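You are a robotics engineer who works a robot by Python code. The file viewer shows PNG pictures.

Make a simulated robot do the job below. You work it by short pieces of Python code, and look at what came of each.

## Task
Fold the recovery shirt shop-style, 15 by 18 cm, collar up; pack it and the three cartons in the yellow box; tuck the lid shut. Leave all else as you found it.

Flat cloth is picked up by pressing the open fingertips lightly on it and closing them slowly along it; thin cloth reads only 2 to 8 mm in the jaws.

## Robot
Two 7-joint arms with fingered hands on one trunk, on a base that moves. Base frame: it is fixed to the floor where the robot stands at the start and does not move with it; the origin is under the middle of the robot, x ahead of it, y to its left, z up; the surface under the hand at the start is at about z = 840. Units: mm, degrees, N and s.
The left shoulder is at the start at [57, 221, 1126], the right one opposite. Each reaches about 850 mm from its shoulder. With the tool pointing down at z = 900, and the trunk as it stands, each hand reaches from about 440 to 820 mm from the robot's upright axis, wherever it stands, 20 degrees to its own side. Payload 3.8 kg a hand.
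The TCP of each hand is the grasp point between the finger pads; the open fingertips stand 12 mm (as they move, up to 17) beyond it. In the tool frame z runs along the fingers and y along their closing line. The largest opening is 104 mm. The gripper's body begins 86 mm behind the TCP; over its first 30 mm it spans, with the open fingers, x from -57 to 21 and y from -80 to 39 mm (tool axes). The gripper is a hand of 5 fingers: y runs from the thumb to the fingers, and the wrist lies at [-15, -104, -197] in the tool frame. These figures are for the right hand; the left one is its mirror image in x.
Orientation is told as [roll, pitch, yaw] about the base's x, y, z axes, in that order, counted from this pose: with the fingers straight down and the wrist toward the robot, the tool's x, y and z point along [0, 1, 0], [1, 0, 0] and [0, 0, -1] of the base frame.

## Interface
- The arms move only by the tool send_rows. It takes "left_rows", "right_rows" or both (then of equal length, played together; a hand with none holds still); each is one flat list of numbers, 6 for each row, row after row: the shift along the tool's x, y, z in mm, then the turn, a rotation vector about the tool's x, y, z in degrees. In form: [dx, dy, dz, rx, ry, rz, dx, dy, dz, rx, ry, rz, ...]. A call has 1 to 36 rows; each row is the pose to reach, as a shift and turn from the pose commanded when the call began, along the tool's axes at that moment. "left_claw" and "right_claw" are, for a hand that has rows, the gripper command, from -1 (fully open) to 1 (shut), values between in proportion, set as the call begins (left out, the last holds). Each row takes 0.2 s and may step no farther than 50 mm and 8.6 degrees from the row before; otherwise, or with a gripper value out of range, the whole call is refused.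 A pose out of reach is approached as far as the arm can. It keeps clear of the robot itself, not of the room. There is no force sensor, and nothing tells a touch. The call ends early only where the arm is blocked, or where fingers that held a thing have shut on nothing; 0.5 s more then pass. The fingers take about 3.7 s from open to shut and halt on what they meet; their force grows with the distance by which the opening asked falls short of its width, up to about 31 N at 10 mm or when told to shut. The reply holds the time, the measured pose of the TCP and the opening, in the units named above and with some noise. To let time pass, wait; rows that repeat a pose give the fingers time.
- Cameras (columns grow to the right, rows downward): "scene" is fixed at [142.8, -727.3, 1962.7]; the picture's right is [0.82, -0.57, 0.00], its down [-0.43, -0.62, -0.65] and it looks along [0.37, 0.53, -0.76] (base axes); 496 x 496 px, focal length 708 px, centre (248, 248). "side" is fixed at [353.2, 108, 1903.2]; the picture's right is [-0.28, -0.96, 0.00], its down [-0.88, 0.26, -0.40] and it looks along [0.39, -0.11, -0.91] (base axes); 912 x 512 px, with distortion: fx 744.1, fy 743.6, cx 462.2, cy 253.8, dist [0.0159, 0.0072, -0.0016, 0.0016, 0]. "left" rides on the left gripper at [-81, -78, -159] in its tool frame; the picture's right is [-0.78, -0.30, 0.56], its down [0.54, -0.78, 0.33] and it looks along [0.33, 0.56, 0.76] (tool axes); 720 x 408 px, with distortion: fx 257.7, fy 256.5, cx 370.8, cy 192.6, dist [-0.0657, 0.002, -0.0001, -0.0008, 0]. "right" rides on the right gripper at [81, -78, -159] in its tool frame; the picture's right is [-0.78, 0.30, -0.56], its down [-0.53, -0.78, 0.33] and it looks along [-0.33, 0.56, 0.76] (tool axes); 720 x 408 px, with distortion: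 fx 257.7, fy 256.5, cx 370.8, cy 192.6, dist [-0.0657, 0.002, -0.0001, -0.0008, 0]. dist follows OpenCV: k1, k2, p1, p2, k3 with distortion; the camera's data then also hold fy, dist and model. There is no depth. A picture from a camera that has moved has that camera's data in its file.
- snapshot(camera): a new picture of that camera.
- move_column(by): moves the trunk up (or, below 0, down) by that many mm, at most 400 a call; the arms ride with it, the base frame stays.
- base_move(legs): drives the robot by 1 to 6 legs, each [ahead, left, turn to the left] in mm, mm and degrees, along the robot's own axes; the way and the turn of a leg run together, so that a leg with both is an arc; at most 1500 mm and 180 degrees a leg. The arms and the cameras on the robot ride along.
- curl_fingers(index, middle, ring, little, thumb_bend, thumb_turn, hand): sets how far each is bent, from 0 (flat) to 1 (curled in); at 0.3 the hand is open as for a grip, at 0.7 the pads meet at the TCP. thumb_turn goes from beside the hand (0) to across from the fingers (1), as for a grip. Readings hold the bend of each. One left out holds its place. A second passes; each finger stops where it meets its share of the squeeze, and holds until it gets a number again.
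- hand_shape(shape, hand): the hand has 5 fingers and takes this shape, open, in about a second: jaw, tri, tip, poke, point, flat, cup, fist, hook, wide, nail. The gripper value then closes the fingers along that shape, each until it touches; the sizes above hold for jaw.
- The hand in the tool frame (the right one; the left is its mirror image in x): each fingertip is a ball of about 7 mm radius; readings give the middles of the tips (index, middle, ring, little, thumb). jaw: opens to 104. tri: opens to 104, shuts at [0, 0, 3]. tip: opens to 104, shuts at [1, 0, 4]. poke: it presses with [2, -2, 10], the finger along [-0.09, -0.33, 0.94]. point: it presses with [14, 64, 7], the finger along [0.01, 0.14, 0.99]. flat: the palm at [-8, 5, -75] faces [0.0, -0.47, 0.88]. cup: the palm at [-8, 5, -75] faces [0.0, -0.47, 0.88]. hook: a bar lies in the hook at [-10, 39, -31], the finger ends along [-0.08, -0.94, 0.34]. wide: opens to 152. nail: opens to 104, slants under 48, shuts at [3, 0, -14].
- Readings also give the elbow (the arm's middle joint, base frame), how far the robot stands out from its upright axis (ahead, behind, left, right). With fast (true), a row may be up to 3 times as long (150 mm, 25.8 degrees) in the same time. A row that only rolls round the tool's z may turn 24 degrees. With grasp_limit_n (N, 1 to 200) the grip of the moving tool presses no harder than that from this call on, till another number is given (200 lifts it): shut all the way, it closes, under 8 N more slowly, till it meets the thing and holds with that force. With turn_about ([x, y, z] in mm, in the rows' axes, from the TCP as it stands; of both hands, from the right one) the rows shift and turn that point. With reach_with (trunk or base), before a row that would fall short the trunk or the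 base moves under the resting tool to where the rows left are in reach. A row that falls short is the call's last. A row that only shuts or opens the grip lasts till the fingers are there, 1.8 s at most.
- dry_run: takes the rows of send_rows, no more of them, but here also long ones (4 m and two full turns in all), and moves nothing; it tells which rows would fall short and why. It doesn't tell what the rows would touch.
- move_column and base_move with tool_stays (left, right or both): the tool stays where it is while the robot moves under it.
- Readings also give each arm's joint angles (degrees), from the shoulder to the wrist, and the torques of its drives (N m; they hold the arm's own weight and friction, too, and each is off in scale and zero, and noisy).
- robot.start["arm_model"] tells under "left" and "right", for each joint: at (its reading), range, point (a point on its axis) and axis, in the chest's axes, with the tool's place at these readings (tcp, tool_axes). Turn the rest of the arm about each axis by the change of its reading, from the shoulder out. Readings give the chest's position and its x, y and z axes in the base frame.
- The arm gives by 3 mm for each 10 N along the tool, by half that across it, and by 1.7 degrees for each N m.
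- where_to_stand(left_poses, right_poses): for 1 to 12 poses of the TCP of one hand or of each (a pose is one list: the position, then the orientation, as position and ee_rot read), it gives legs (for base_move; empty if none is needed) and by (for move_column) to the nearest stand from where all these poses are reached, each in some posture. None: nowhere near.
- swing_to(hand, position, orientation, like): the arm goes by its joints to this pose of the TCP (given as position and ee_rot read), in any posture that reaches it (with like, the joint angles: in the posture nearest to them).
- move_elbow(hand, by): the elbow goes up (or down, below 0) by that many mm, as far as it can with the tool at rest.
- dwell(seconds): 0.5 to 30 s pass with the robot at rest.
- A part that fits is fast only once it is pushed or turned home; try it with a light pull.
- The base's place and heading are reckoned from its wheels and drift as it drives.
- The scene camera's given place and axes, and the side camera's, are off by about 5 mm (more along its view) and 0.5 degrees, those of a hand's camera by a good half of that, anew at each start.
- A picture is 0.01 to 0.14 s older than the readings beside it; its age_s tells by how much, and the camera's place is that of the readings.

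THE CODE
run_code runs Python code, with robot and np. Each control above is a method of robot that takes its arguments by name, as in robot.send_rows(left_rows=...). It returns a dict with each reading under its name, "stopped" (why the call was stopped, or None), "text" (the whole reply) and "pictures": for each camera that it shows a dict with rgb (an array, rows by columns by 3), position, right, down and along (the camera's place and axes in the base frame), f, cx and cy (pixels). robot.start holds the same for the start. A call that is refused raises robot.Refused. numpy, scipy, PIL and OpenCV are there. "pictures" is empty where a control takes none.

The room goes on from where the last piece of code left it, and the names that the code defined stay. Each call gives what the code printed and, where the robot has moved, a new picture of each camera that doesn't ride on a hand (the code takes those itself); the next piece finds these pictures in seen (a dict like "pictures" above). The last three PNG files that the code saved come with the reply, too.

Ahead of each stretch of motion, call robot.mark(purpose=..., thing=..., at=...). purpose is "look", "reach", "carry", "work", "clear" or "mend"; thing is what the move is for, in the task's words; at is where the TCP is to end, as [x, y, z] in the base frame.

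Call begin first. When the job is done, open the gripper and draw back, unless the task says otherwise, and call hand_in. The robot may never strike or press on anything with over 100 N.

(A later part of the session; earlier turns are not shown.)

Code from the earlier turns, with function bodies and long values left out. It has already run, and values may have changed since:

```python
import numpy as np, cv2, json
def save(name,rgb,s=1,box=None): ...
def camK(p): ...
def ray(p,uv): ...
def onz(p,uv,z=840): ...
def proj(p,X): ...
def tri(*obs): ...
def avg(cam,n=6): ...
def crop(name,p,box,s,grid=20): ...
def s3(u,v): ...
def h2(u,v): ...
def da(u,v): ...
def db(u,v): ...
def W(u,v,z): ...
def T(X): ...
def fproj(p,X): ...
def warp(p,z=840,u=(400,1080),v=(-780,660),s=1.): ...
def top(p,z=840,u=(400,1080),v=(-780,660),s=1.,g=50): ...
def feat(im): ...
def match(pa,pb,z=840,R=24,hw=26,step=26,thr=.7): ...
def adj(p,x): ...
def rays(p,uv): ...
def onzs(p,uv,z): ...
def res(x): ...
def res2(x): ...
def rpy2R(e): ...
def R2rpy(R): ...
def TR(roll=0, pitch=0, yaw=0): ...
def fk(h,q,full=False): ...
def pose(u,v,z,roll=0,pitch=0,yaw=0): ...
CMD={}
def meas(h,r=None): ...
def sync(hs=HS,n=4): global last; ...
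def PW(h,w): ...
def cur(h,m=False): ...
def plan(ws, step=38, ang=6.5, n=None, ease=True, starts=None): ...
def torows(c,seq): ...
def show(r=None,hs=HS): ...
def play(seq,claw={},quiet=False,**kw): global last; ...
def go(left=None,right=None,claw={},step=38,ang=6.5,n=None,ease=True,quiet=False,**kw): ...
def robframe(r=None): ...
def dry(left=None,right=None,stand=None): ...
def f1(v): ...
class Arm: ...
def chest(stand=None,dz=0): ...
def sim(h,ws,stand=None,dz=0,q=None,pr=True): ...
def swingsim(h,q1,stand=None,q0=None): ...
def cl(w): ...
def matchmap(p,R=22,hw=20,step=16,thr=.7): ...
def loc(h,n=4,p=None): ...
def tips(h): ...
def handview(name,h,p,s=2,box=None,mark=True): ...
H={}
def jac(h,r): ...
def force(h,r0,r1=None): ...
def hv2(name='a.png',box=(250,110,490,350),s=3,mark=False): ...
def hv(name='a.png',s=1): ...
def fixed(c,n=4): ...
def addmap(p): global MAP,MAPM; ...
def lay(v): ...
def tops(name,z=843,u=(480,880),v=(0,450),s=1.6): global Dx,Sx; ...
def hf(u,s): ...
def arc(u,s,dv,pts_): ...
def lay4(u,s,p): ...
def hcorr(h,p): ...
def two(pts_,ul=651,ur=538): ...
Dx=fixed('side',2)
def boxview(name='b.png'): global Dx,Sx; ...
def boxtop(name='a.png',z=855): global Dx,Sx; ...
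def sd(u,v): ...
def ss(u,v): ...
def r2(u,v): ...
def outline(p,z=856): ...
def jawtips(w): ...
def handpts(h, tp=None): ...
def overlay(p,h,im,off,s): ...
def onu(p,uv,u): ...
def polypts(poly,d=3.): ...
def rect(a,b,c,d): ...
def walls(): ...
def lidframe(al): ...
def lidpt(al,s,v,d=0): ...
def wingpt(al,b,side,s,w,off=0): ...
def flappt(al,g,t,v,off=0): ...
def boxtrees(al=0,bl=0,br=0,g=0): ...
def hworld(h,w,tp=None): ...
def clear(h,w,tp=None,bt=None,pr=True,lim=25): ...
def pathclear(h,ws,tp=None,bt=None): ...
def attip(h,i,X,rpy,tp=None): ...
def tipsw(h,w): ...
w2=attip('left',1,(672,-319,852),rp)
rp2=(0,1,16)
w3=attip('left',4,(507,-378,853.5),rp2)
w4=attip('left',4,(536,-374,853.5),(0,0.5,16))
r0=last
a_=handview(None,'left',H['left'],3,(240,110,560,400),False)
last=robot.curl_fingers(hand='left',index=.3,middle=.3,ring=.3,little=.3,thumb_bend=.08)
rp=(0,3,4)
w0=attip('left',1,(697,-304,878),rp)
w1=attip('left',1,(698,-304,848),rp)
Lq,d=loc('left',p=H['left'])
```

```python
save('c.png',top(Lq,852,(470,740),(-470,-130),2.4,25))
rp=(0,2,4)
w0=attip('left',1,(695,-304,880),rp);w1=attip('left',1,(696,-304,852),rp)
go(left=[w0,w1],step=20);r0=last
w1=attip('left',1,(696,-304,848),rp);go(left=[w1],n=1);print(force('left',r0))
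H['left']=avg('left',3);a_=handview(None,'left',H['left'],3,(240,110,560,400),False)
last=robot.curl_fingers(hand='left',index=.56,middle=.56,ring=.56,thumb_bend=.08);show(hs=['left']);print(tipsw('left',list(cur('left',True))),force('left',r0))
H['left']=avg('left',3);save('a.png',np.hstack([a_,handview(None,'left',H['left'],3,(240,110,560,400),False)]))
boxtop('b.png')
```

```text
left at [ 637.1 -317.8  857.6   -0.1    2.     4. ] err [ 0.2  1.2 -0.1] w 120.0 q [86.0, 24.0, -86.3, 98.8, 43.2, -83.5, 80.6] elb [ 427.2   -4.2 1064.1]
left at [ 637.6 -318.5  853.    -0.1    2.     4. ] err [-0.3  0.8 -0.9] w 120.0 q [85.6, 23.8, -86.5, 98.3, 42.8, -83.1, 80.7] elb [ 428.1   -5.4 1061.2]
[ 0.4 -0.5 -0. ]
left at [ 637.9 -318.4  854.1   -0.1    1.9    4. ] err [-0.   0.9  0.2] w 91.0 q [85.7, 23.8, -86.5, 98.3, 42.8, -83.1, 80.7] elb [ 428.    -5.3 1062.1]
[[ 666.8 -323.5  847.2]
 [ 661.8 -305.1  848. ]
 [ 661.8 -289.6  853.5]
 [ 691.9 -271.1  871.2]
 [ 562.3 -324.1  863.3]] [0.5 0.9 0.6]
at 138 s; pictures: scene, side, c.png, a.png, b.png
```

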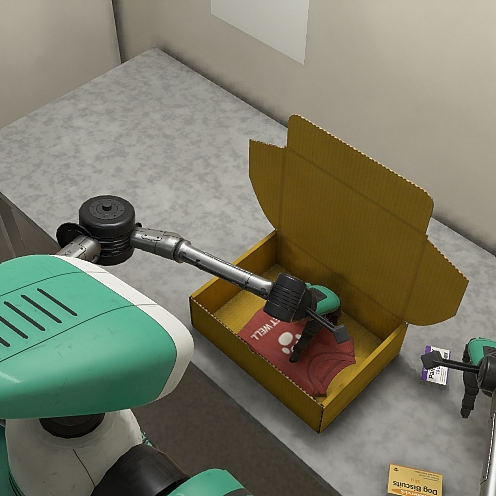

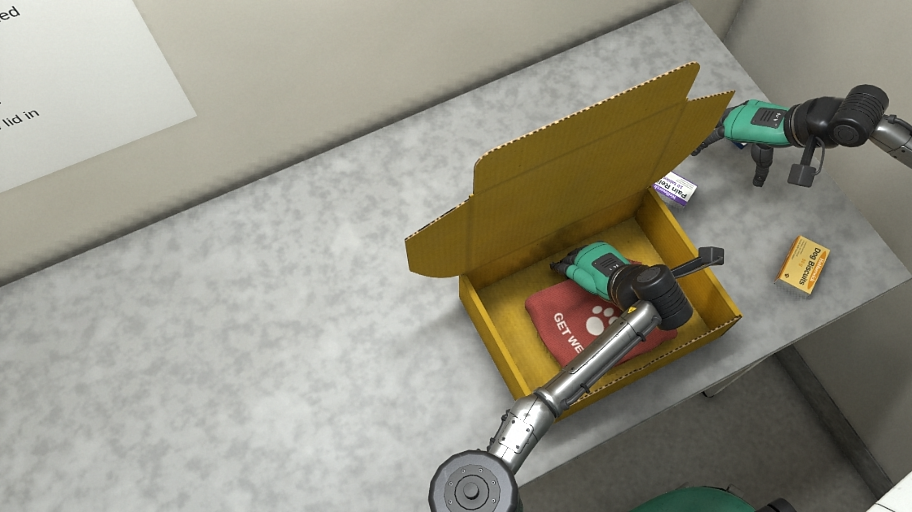

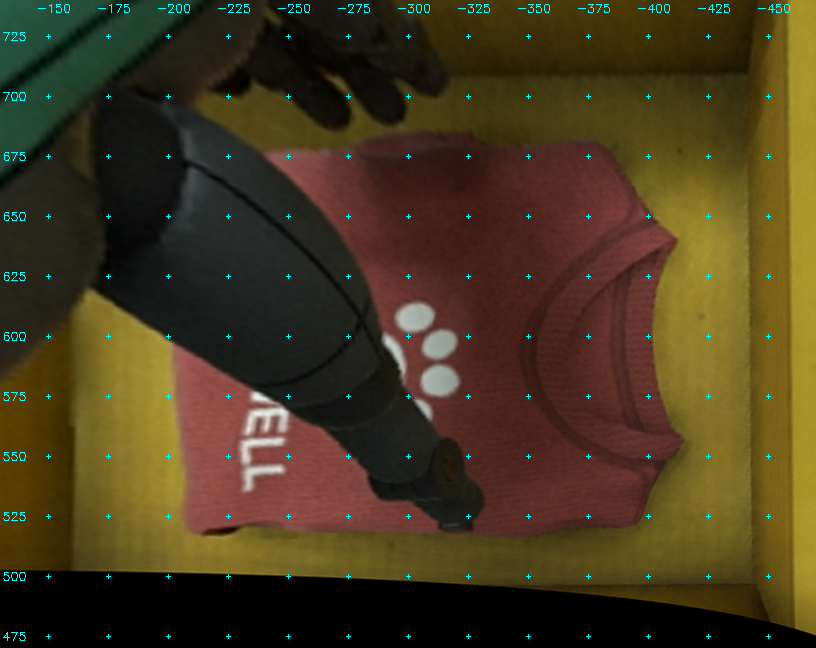

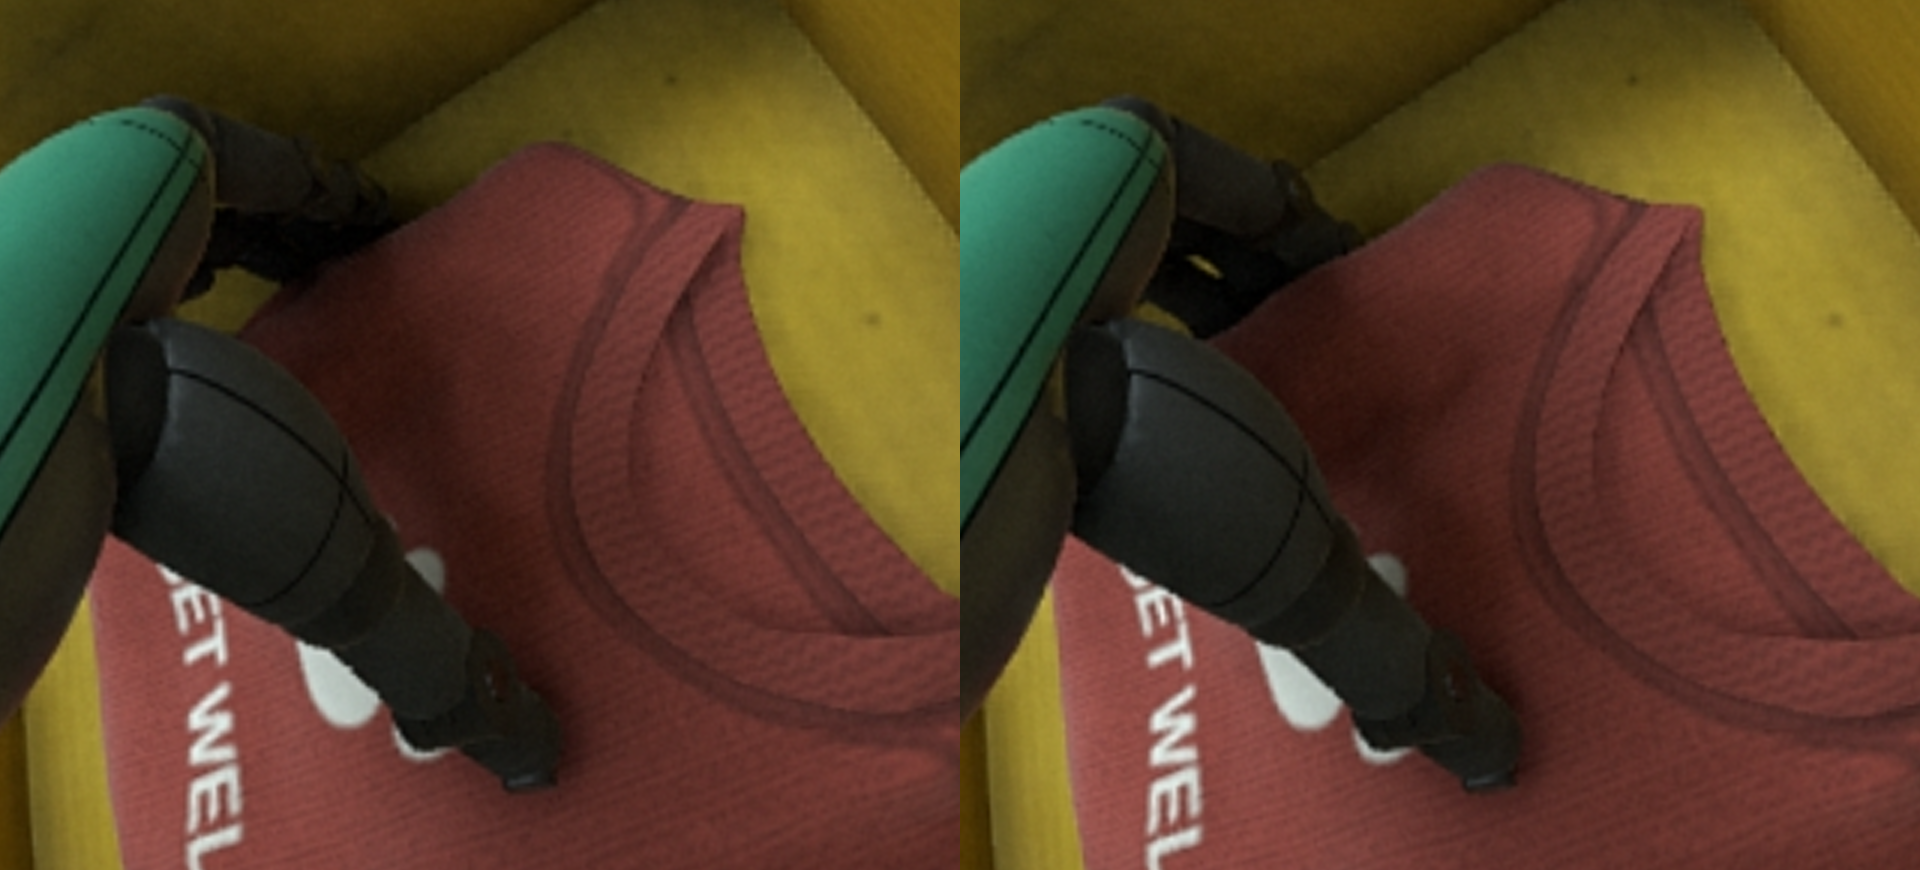

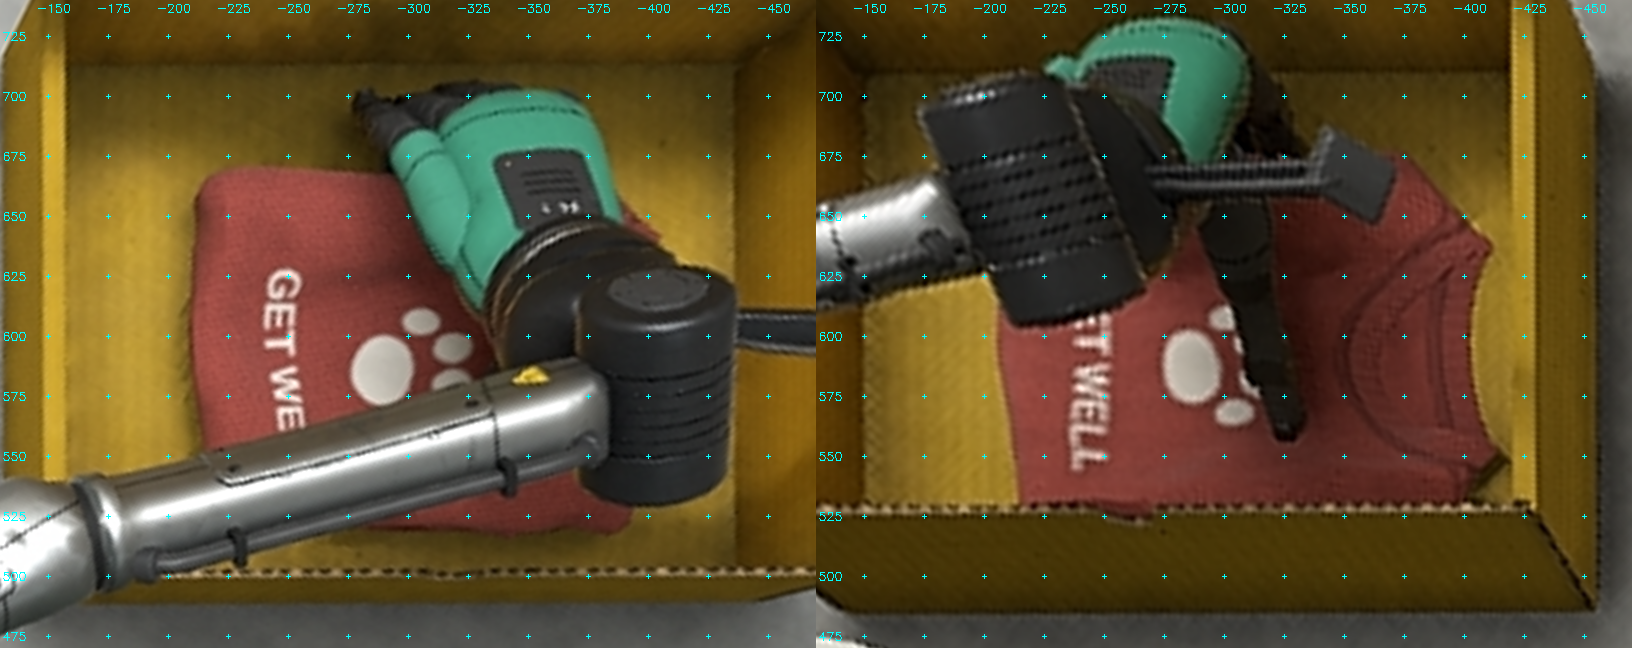

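```python
tpL=np.array([[-6,59,3],[11,59,4],[28,60,0],[43,57,-19],[-.5,-76,-6.7]])
tpR=tpL*[-1,1,1]
for yaw in (60,75,90):
    w=attip('left',1,(592,-196,849),(0,0,yaw),tpL[1]);sim('left',[(620,-300,900,0,0,30),w]);clear('left',w,tpR)
w=attip('right',1,(592,-196,849),(0,0,90),tpR[1]);sim('right',[(600,-400,1000,0,0,60),w]);clear('right',w,tpR)
```

```text
[ 620 -300  900    0    0   30] e0 m19(j6) [103  19 -98  99  57 -96 111] elb [ 441  -28 1140] wr [ 527 -343 1096]
[ 572 -253  853    0    0   60] e0 m14(j6) [ 108   17 -111  102   72 -101  144] elb [ 442  -35 1157] wr [ 512 -339 1049]
[ 572 -253  853    0    0   60] {'walls': (23.8, 'palm'), 'table': (2.0, 'f1')}
[ 620 -300  900    0    0   30] e0 m19(j6) [103  19 -98  99  57 -96 111] elb [ 441  -28 1140] wr [ 527 -343 1096]
[ 587 -256  853    0    0   75] e0 m14(j6) [ 109   11 -114   90   83 -101  152] elb [ 445  -66 1165] wr [ 551 -356 1049]
[ 587 -256  853    0    0   75] {'table': (2.0, 'f1')}
[ 620 -300  900    0    0   30] e0 m19(j6) [103  19 -98  99  57 -96 111] elb [ 441  -28 1140] wr [ 527 -343 1096]
[ 603 -255  853    0    0   90] e0 m13(j6) [ 110    6 -116   78   92 -102  158] elb [ 447  -91 1165] wr [ 593 -363 1049]
[ 603 -255  853    0    0   90] {'lid': (11.0, 'cam'), 'table': (2.0, 'f1')}
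[ 600 -400 1000    0    0   60] e0 m36(j4) [ 82  47 -57 108  86 -76  -4] elb [ 367 -733 1076] wr [ 560 -497 1199]
[ 581 -255  853    0    0   90] e0 m45(j6) [ 70  22 -64  90  81 -70 -33] elb [ 404 -621  997] wr [ 595 -358 1052]
[ 581 -255  853    0    0   90] {'table': (2.0, 'f1')}
at 138 s; pictures: none, as the robot has not moved
```

```python
last=robot.curl_fingers(hand='left',index=.33,middle=.33,ring=.33,thumb_bend=.08)
tp=np.array(last['left_fingertips']);print(tp)
rp=(0,2,78)
w0=attip('left',1,(606,-192,890),rp);w1=attip('left',1,(607,-194,848),rp)
ws=[(634,-317,885,0,2,5),(612,-285,910,0,2,40),w0]
pathclear('left',ws+[w1]);t=dry(ws+[w1]);print(t[:100])
if t.startswith('every'):
    robot.mark(purpose='work',thing='recovery shirt',at=list(map(float,W(*w1[:3]))))
    go(left=ws,step=30,ang=7)
    H['left']=avg('left',4);Lq,d=loc('left',p=H['left']);handview('a.png','left',H['left'])
    boxtop('b.png');print(tipsw('left',w1))
```

```text
[[ -6.1  52.8   3.6]
 [ 10.9  55.8   4. ]
 [ 26.7  56.9   0.5]
 [ 43.3  56.6 -19.1]
 [ -0.5 -76.1  -6.7]]
left {'walls': (9.2, 'f1', [637, -319, 868]), 'lid': (14.5, 'f1', [633, -317, 887]), 'table': (1.0, 'f1', [606, -251, 854])}
every row is in reach
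left fingertips at the last pose, as now bent (base frame): [[654.0, -86.0, 84
left at [ 605.4 -247.2  895.8   -0.1    2.1   77.9] err [ 0.3  1.4 -0.1] w 116.5 q [103.5, 16.0, -99.8, 88.1, 76.0, -111.4, 147.4] elb [ 444.6  -43.2 1142.1]
left n 66 res 0.33 cam shift [-4.9  2.3  2.4] rot [0.27, -0.04, 0.39] tcp true-told [-5.4  2.7  2.8]
[[ 622.9 -198.4  848.1]
 [ 606.9 -195.6  848.6]
 [ 591.8 -189.5  851.5]
 [ 575.6 -185.7  871.1]
 [ 590.8 -324.9  863.3]]
at 142 s; pictures: scene, side, a.png, b.png
```

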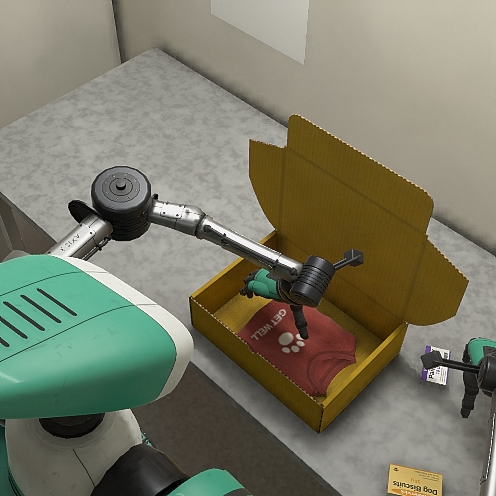

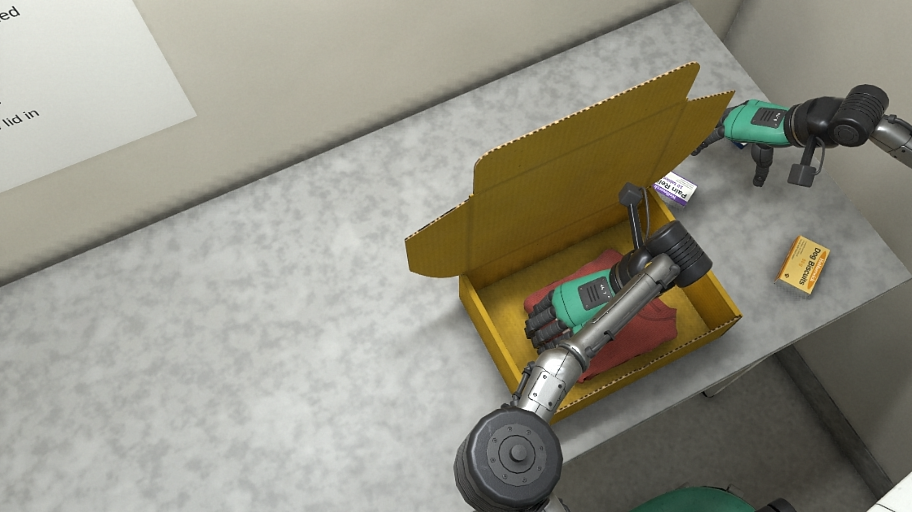

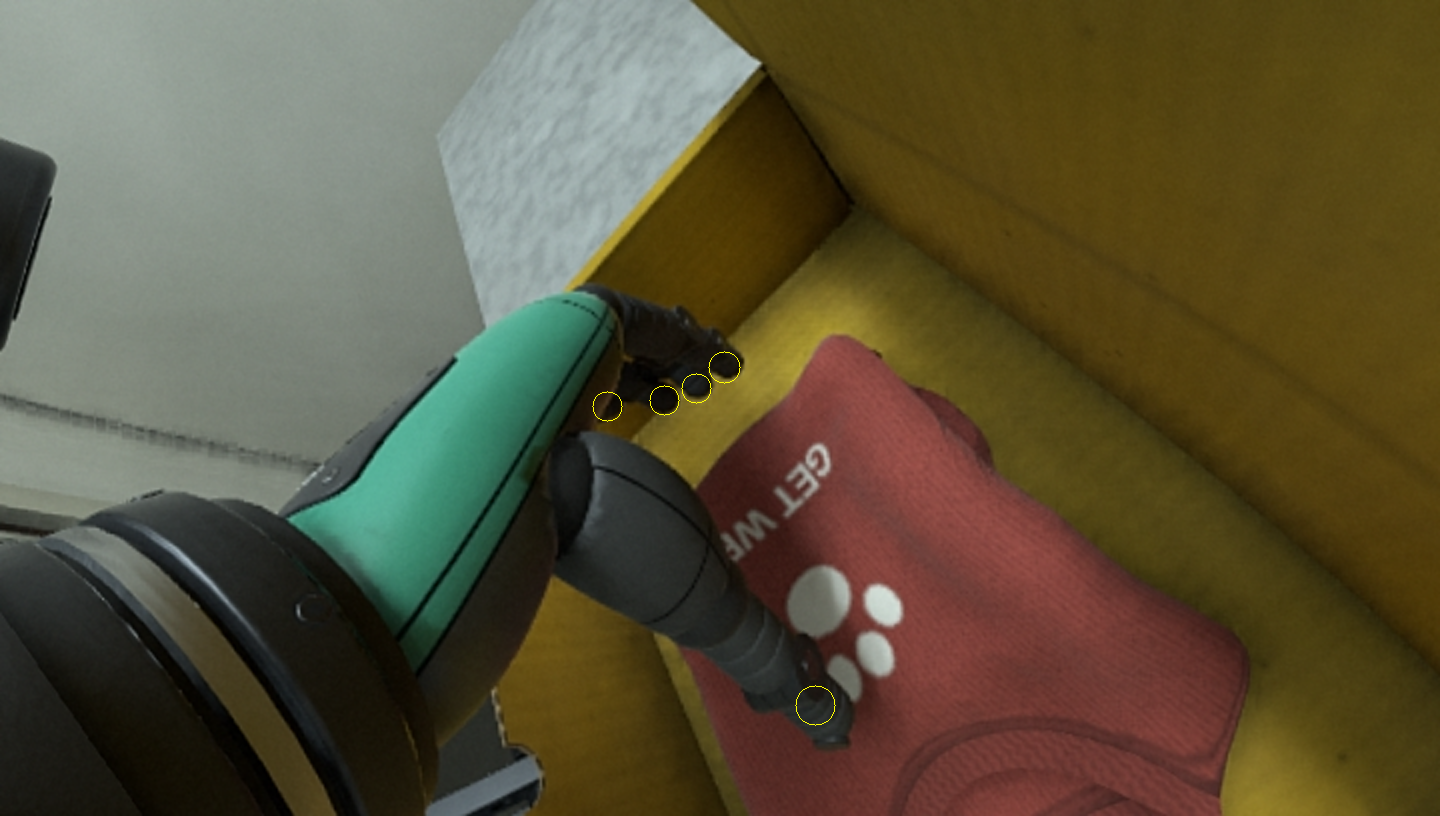

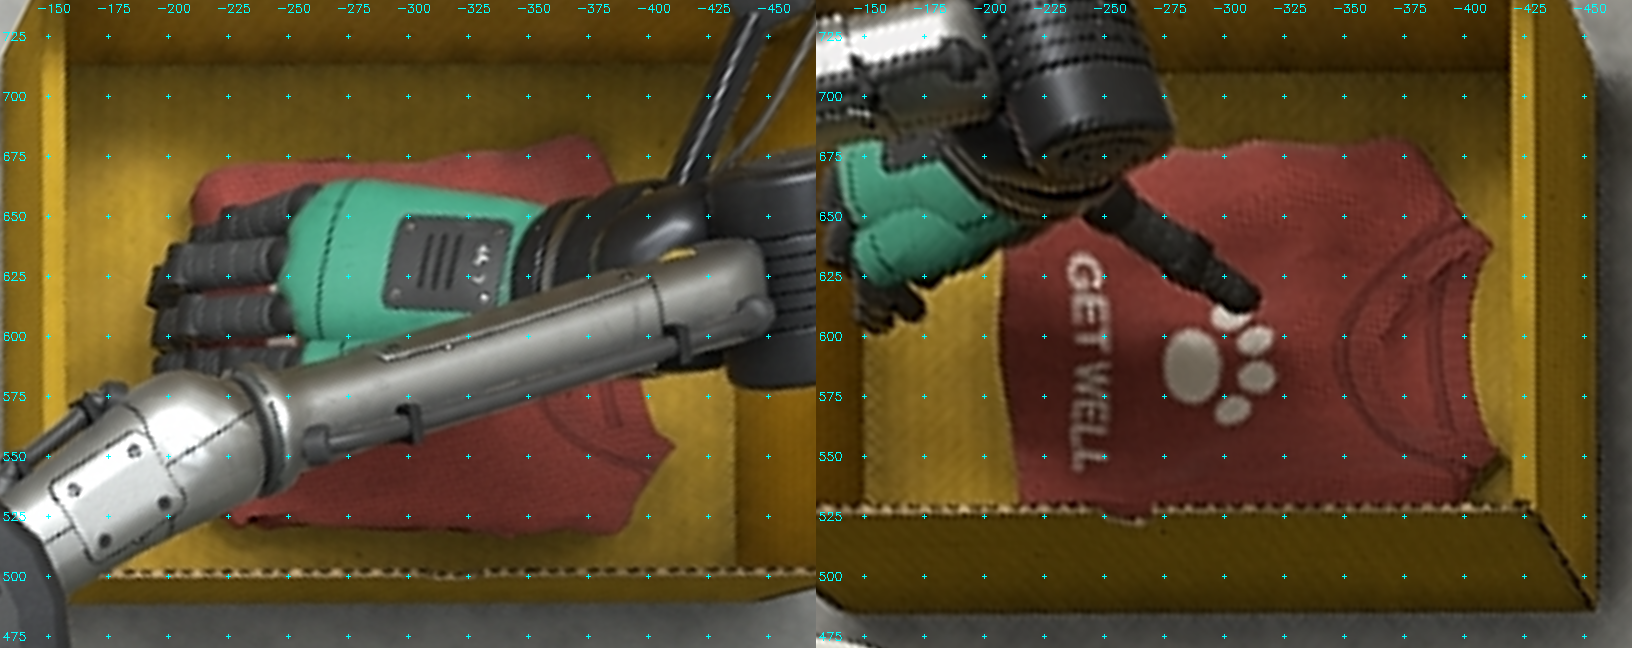

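```python
show()
print(w1)
print(CMD)
import inspect
```

```text
left at [ 605.4 -247.2  895.8   -0.1    2.1   77.9] err [ 0.3  1.4 -0.1] w 116.5 q [103.5, 16.0, -99.8, 88.1, 76.0, -111.4, 147.4] elb [ 444.6  -43.2 1142.1]
right at [ 711.9 -588.9  906.5   -0.     0.2   28.6] err [-0.1  1.1  1.5] w 90.9 q [77.4, 58.1, -63.7, 88.4, 79.6, -60.1, -2.2] elb [ 322.1 -771.8 1073. ]
[np.float64(606.0964278573329), np.float64(-250.67707706618899), np.float64(853.9449552240759), 0, 2, 78]
{'left': (array([ 645.2, -137.8,  894.9]), array([[-1.,  0., -0.],
       [ 0.,  1., -0.],
       [-0., -0., -1.]])), 'right': (array([ 805.6, -451. ,  907. ]), array([[-0.6,  0.8,  0. ],
       [ 0.8,  0.6,  0. ],
       [ 0. ,  0. , -1. ]]))}
at 142 s; pictures: none, as the robot has not moved
```

```python
boxtop('a.png');outline(Dx)
hv('b.png',2)
save('c.png',Dx['rgb'])
print(tips('left'),[T(t) for t in tips('left')])
```

```text
minrect 63 x 185 ang 73.6 fill 0.59 u 516.0 583.0 v -408.0 -224.0
[[ 652.4  -81.9  888.9]
 [ 636.1  -82.   889.3]
 [ 620.2  -78.7  892.2]
 [ 603.6  -77.8  911.7]
 [ 643.4 -212.1  904.3]] [array([ 626.9, -198.3,  888.9]), array([ 610.9, -195.5,  889.3]), array([ 595.8, -189.4,  892.2]), array([ 579.6, -185.5,  911.7]), array([ 594.6, -324.8,  904.3])]
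at 142 s; pictures: a.png, b.png, c.png
```

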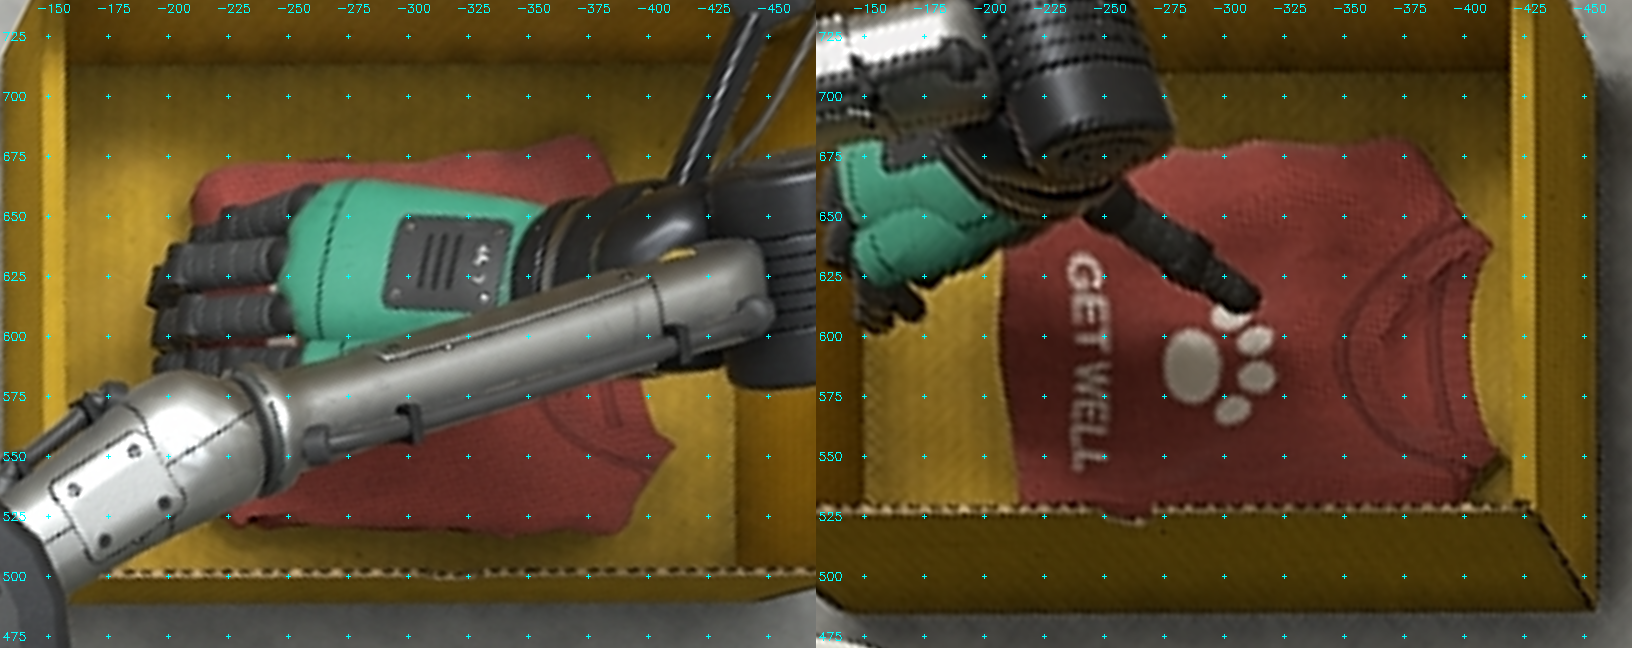

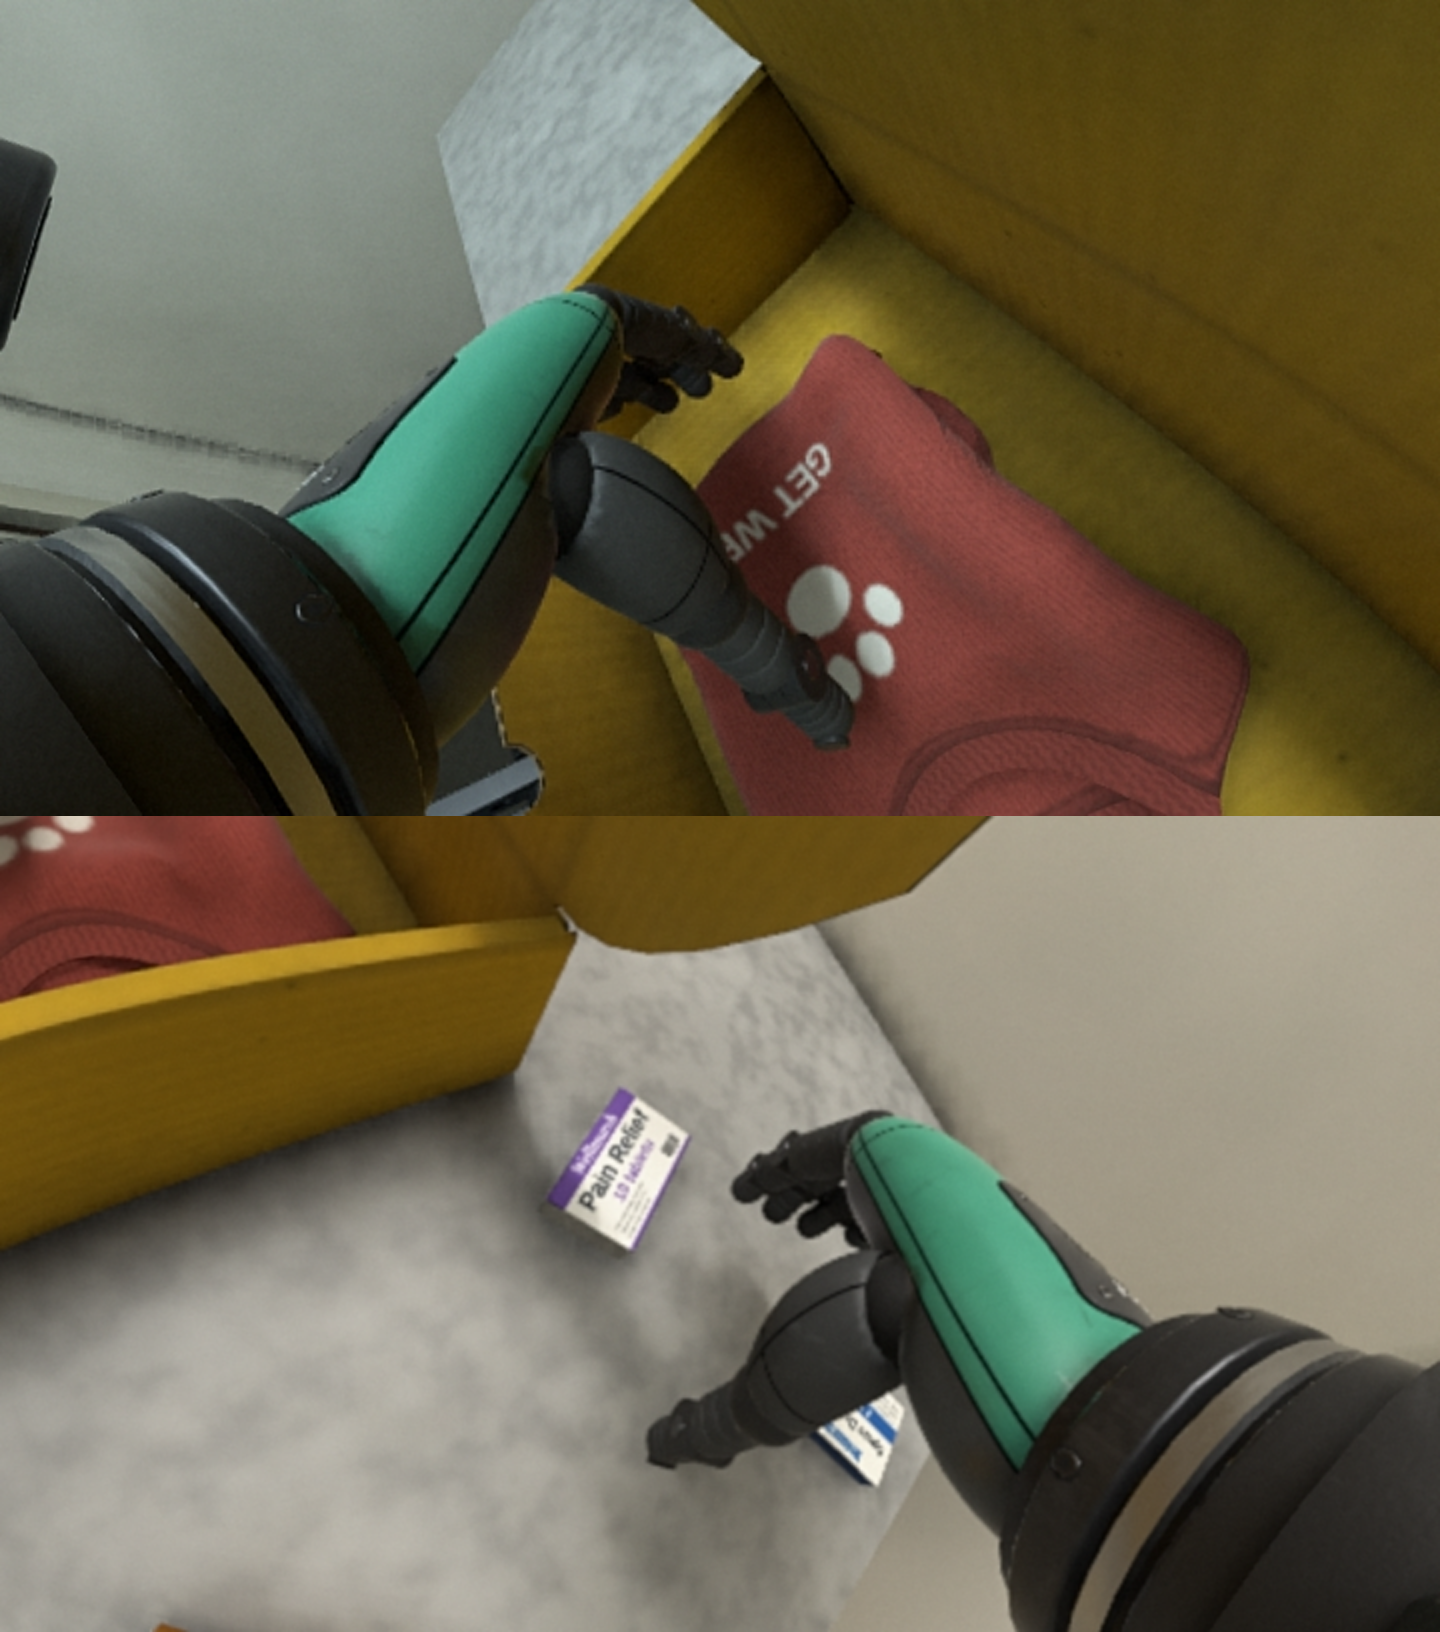

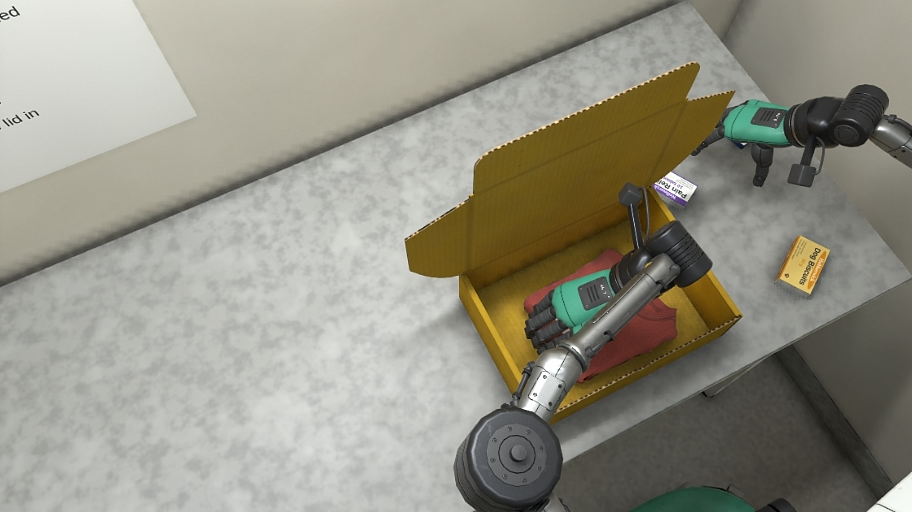

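```python
w1[2]-=2.5
clear('left',w1)
robot.mark(purpose='work',thing='recovery shirt',at=list(map(float,W(*w1[:3]))))
r0=last
go(left=[w1])
print(force('left',r0))
hv('b.png',2)
print([T(t) for t in tips('left')])
```

```text
[ 606 -251  851    0    2   78] {'table': (-1.4, 'f0')}
left at [ 606.  -249.9  851.9   -0.1    2.1   77.8] err [-0.1  0.8  0.5] w 116.6 q [105.4, 13.0, -109.5, 86.2, 79.7, -102.7, 149.8] elb [ 445.9  -57.5 1146.9]
[ 0.1 -0.8  0.2]
[array([ 627.6, -201. ,  845. ]), array([ 611.1, -195.9,  844.4]), array([ 596.5, -192. ,  848.3]), array([ 580.4, -188.1,  867.8]), array([ 595.1, -327.4,  860.4])]
at 143 s; pictures: scene, side, b.png
```

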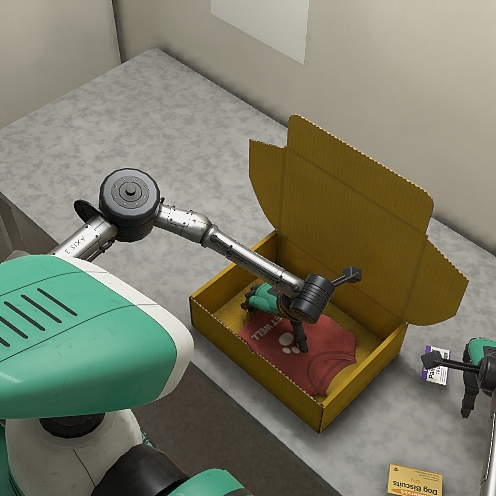

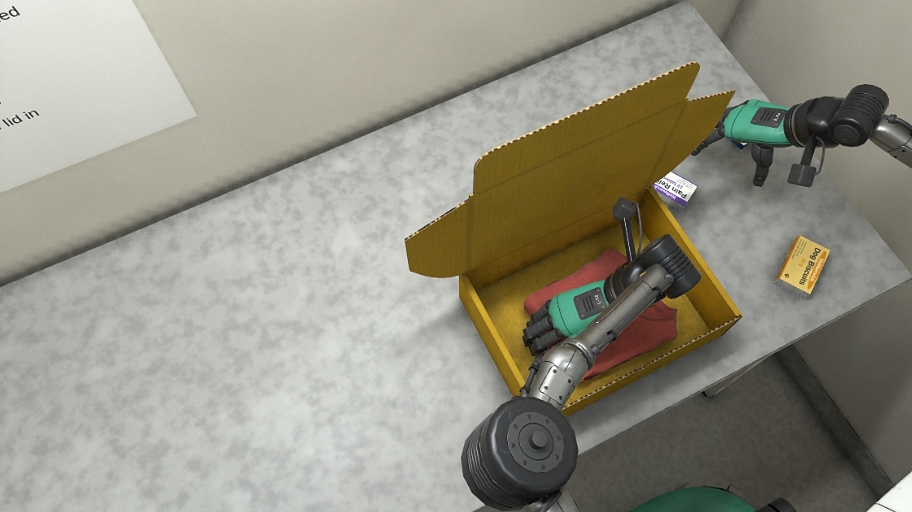

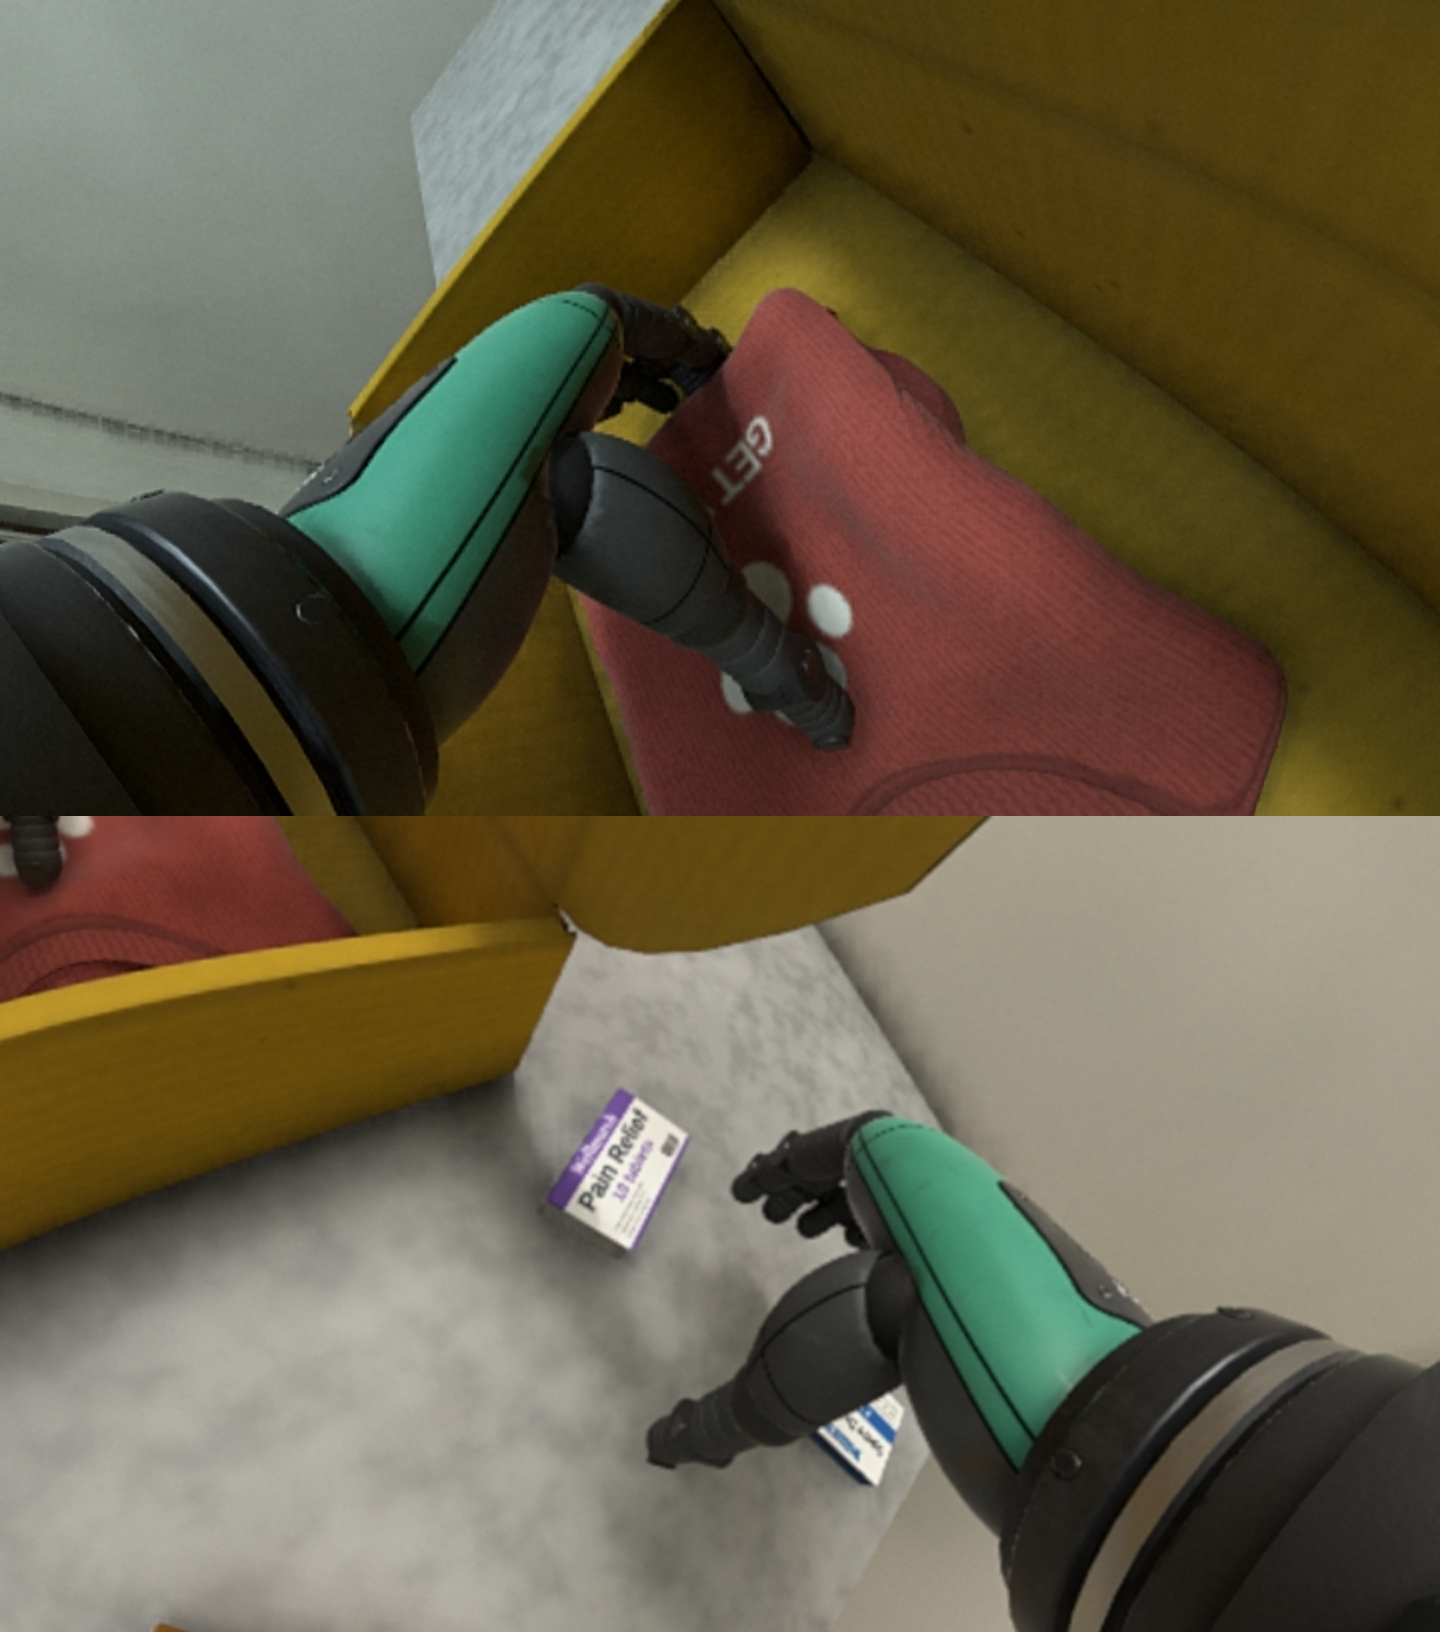

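```python
last=robot.curl_fingers(hand='left',index=.6,middle=.6,ring=.6,thumb_bend=.08)
print(force('left',r0))
hv('b.png',2)
print([T(t) for t in tips('left')])
boxtop('a.png')
```

```text
[-0.9 -1.2  1.9]
[array([ 617.7, -246.1,  849.2]), array([ 608.2, -212.7,  845.3]), array([ 587.8, -226.1,  850.1]), array([ 580.7, -187.9,  867.7]), array([ 595.2, -327.2,  860.1])]
at 144 s; pictures: scene, side, b.png, a.png
```

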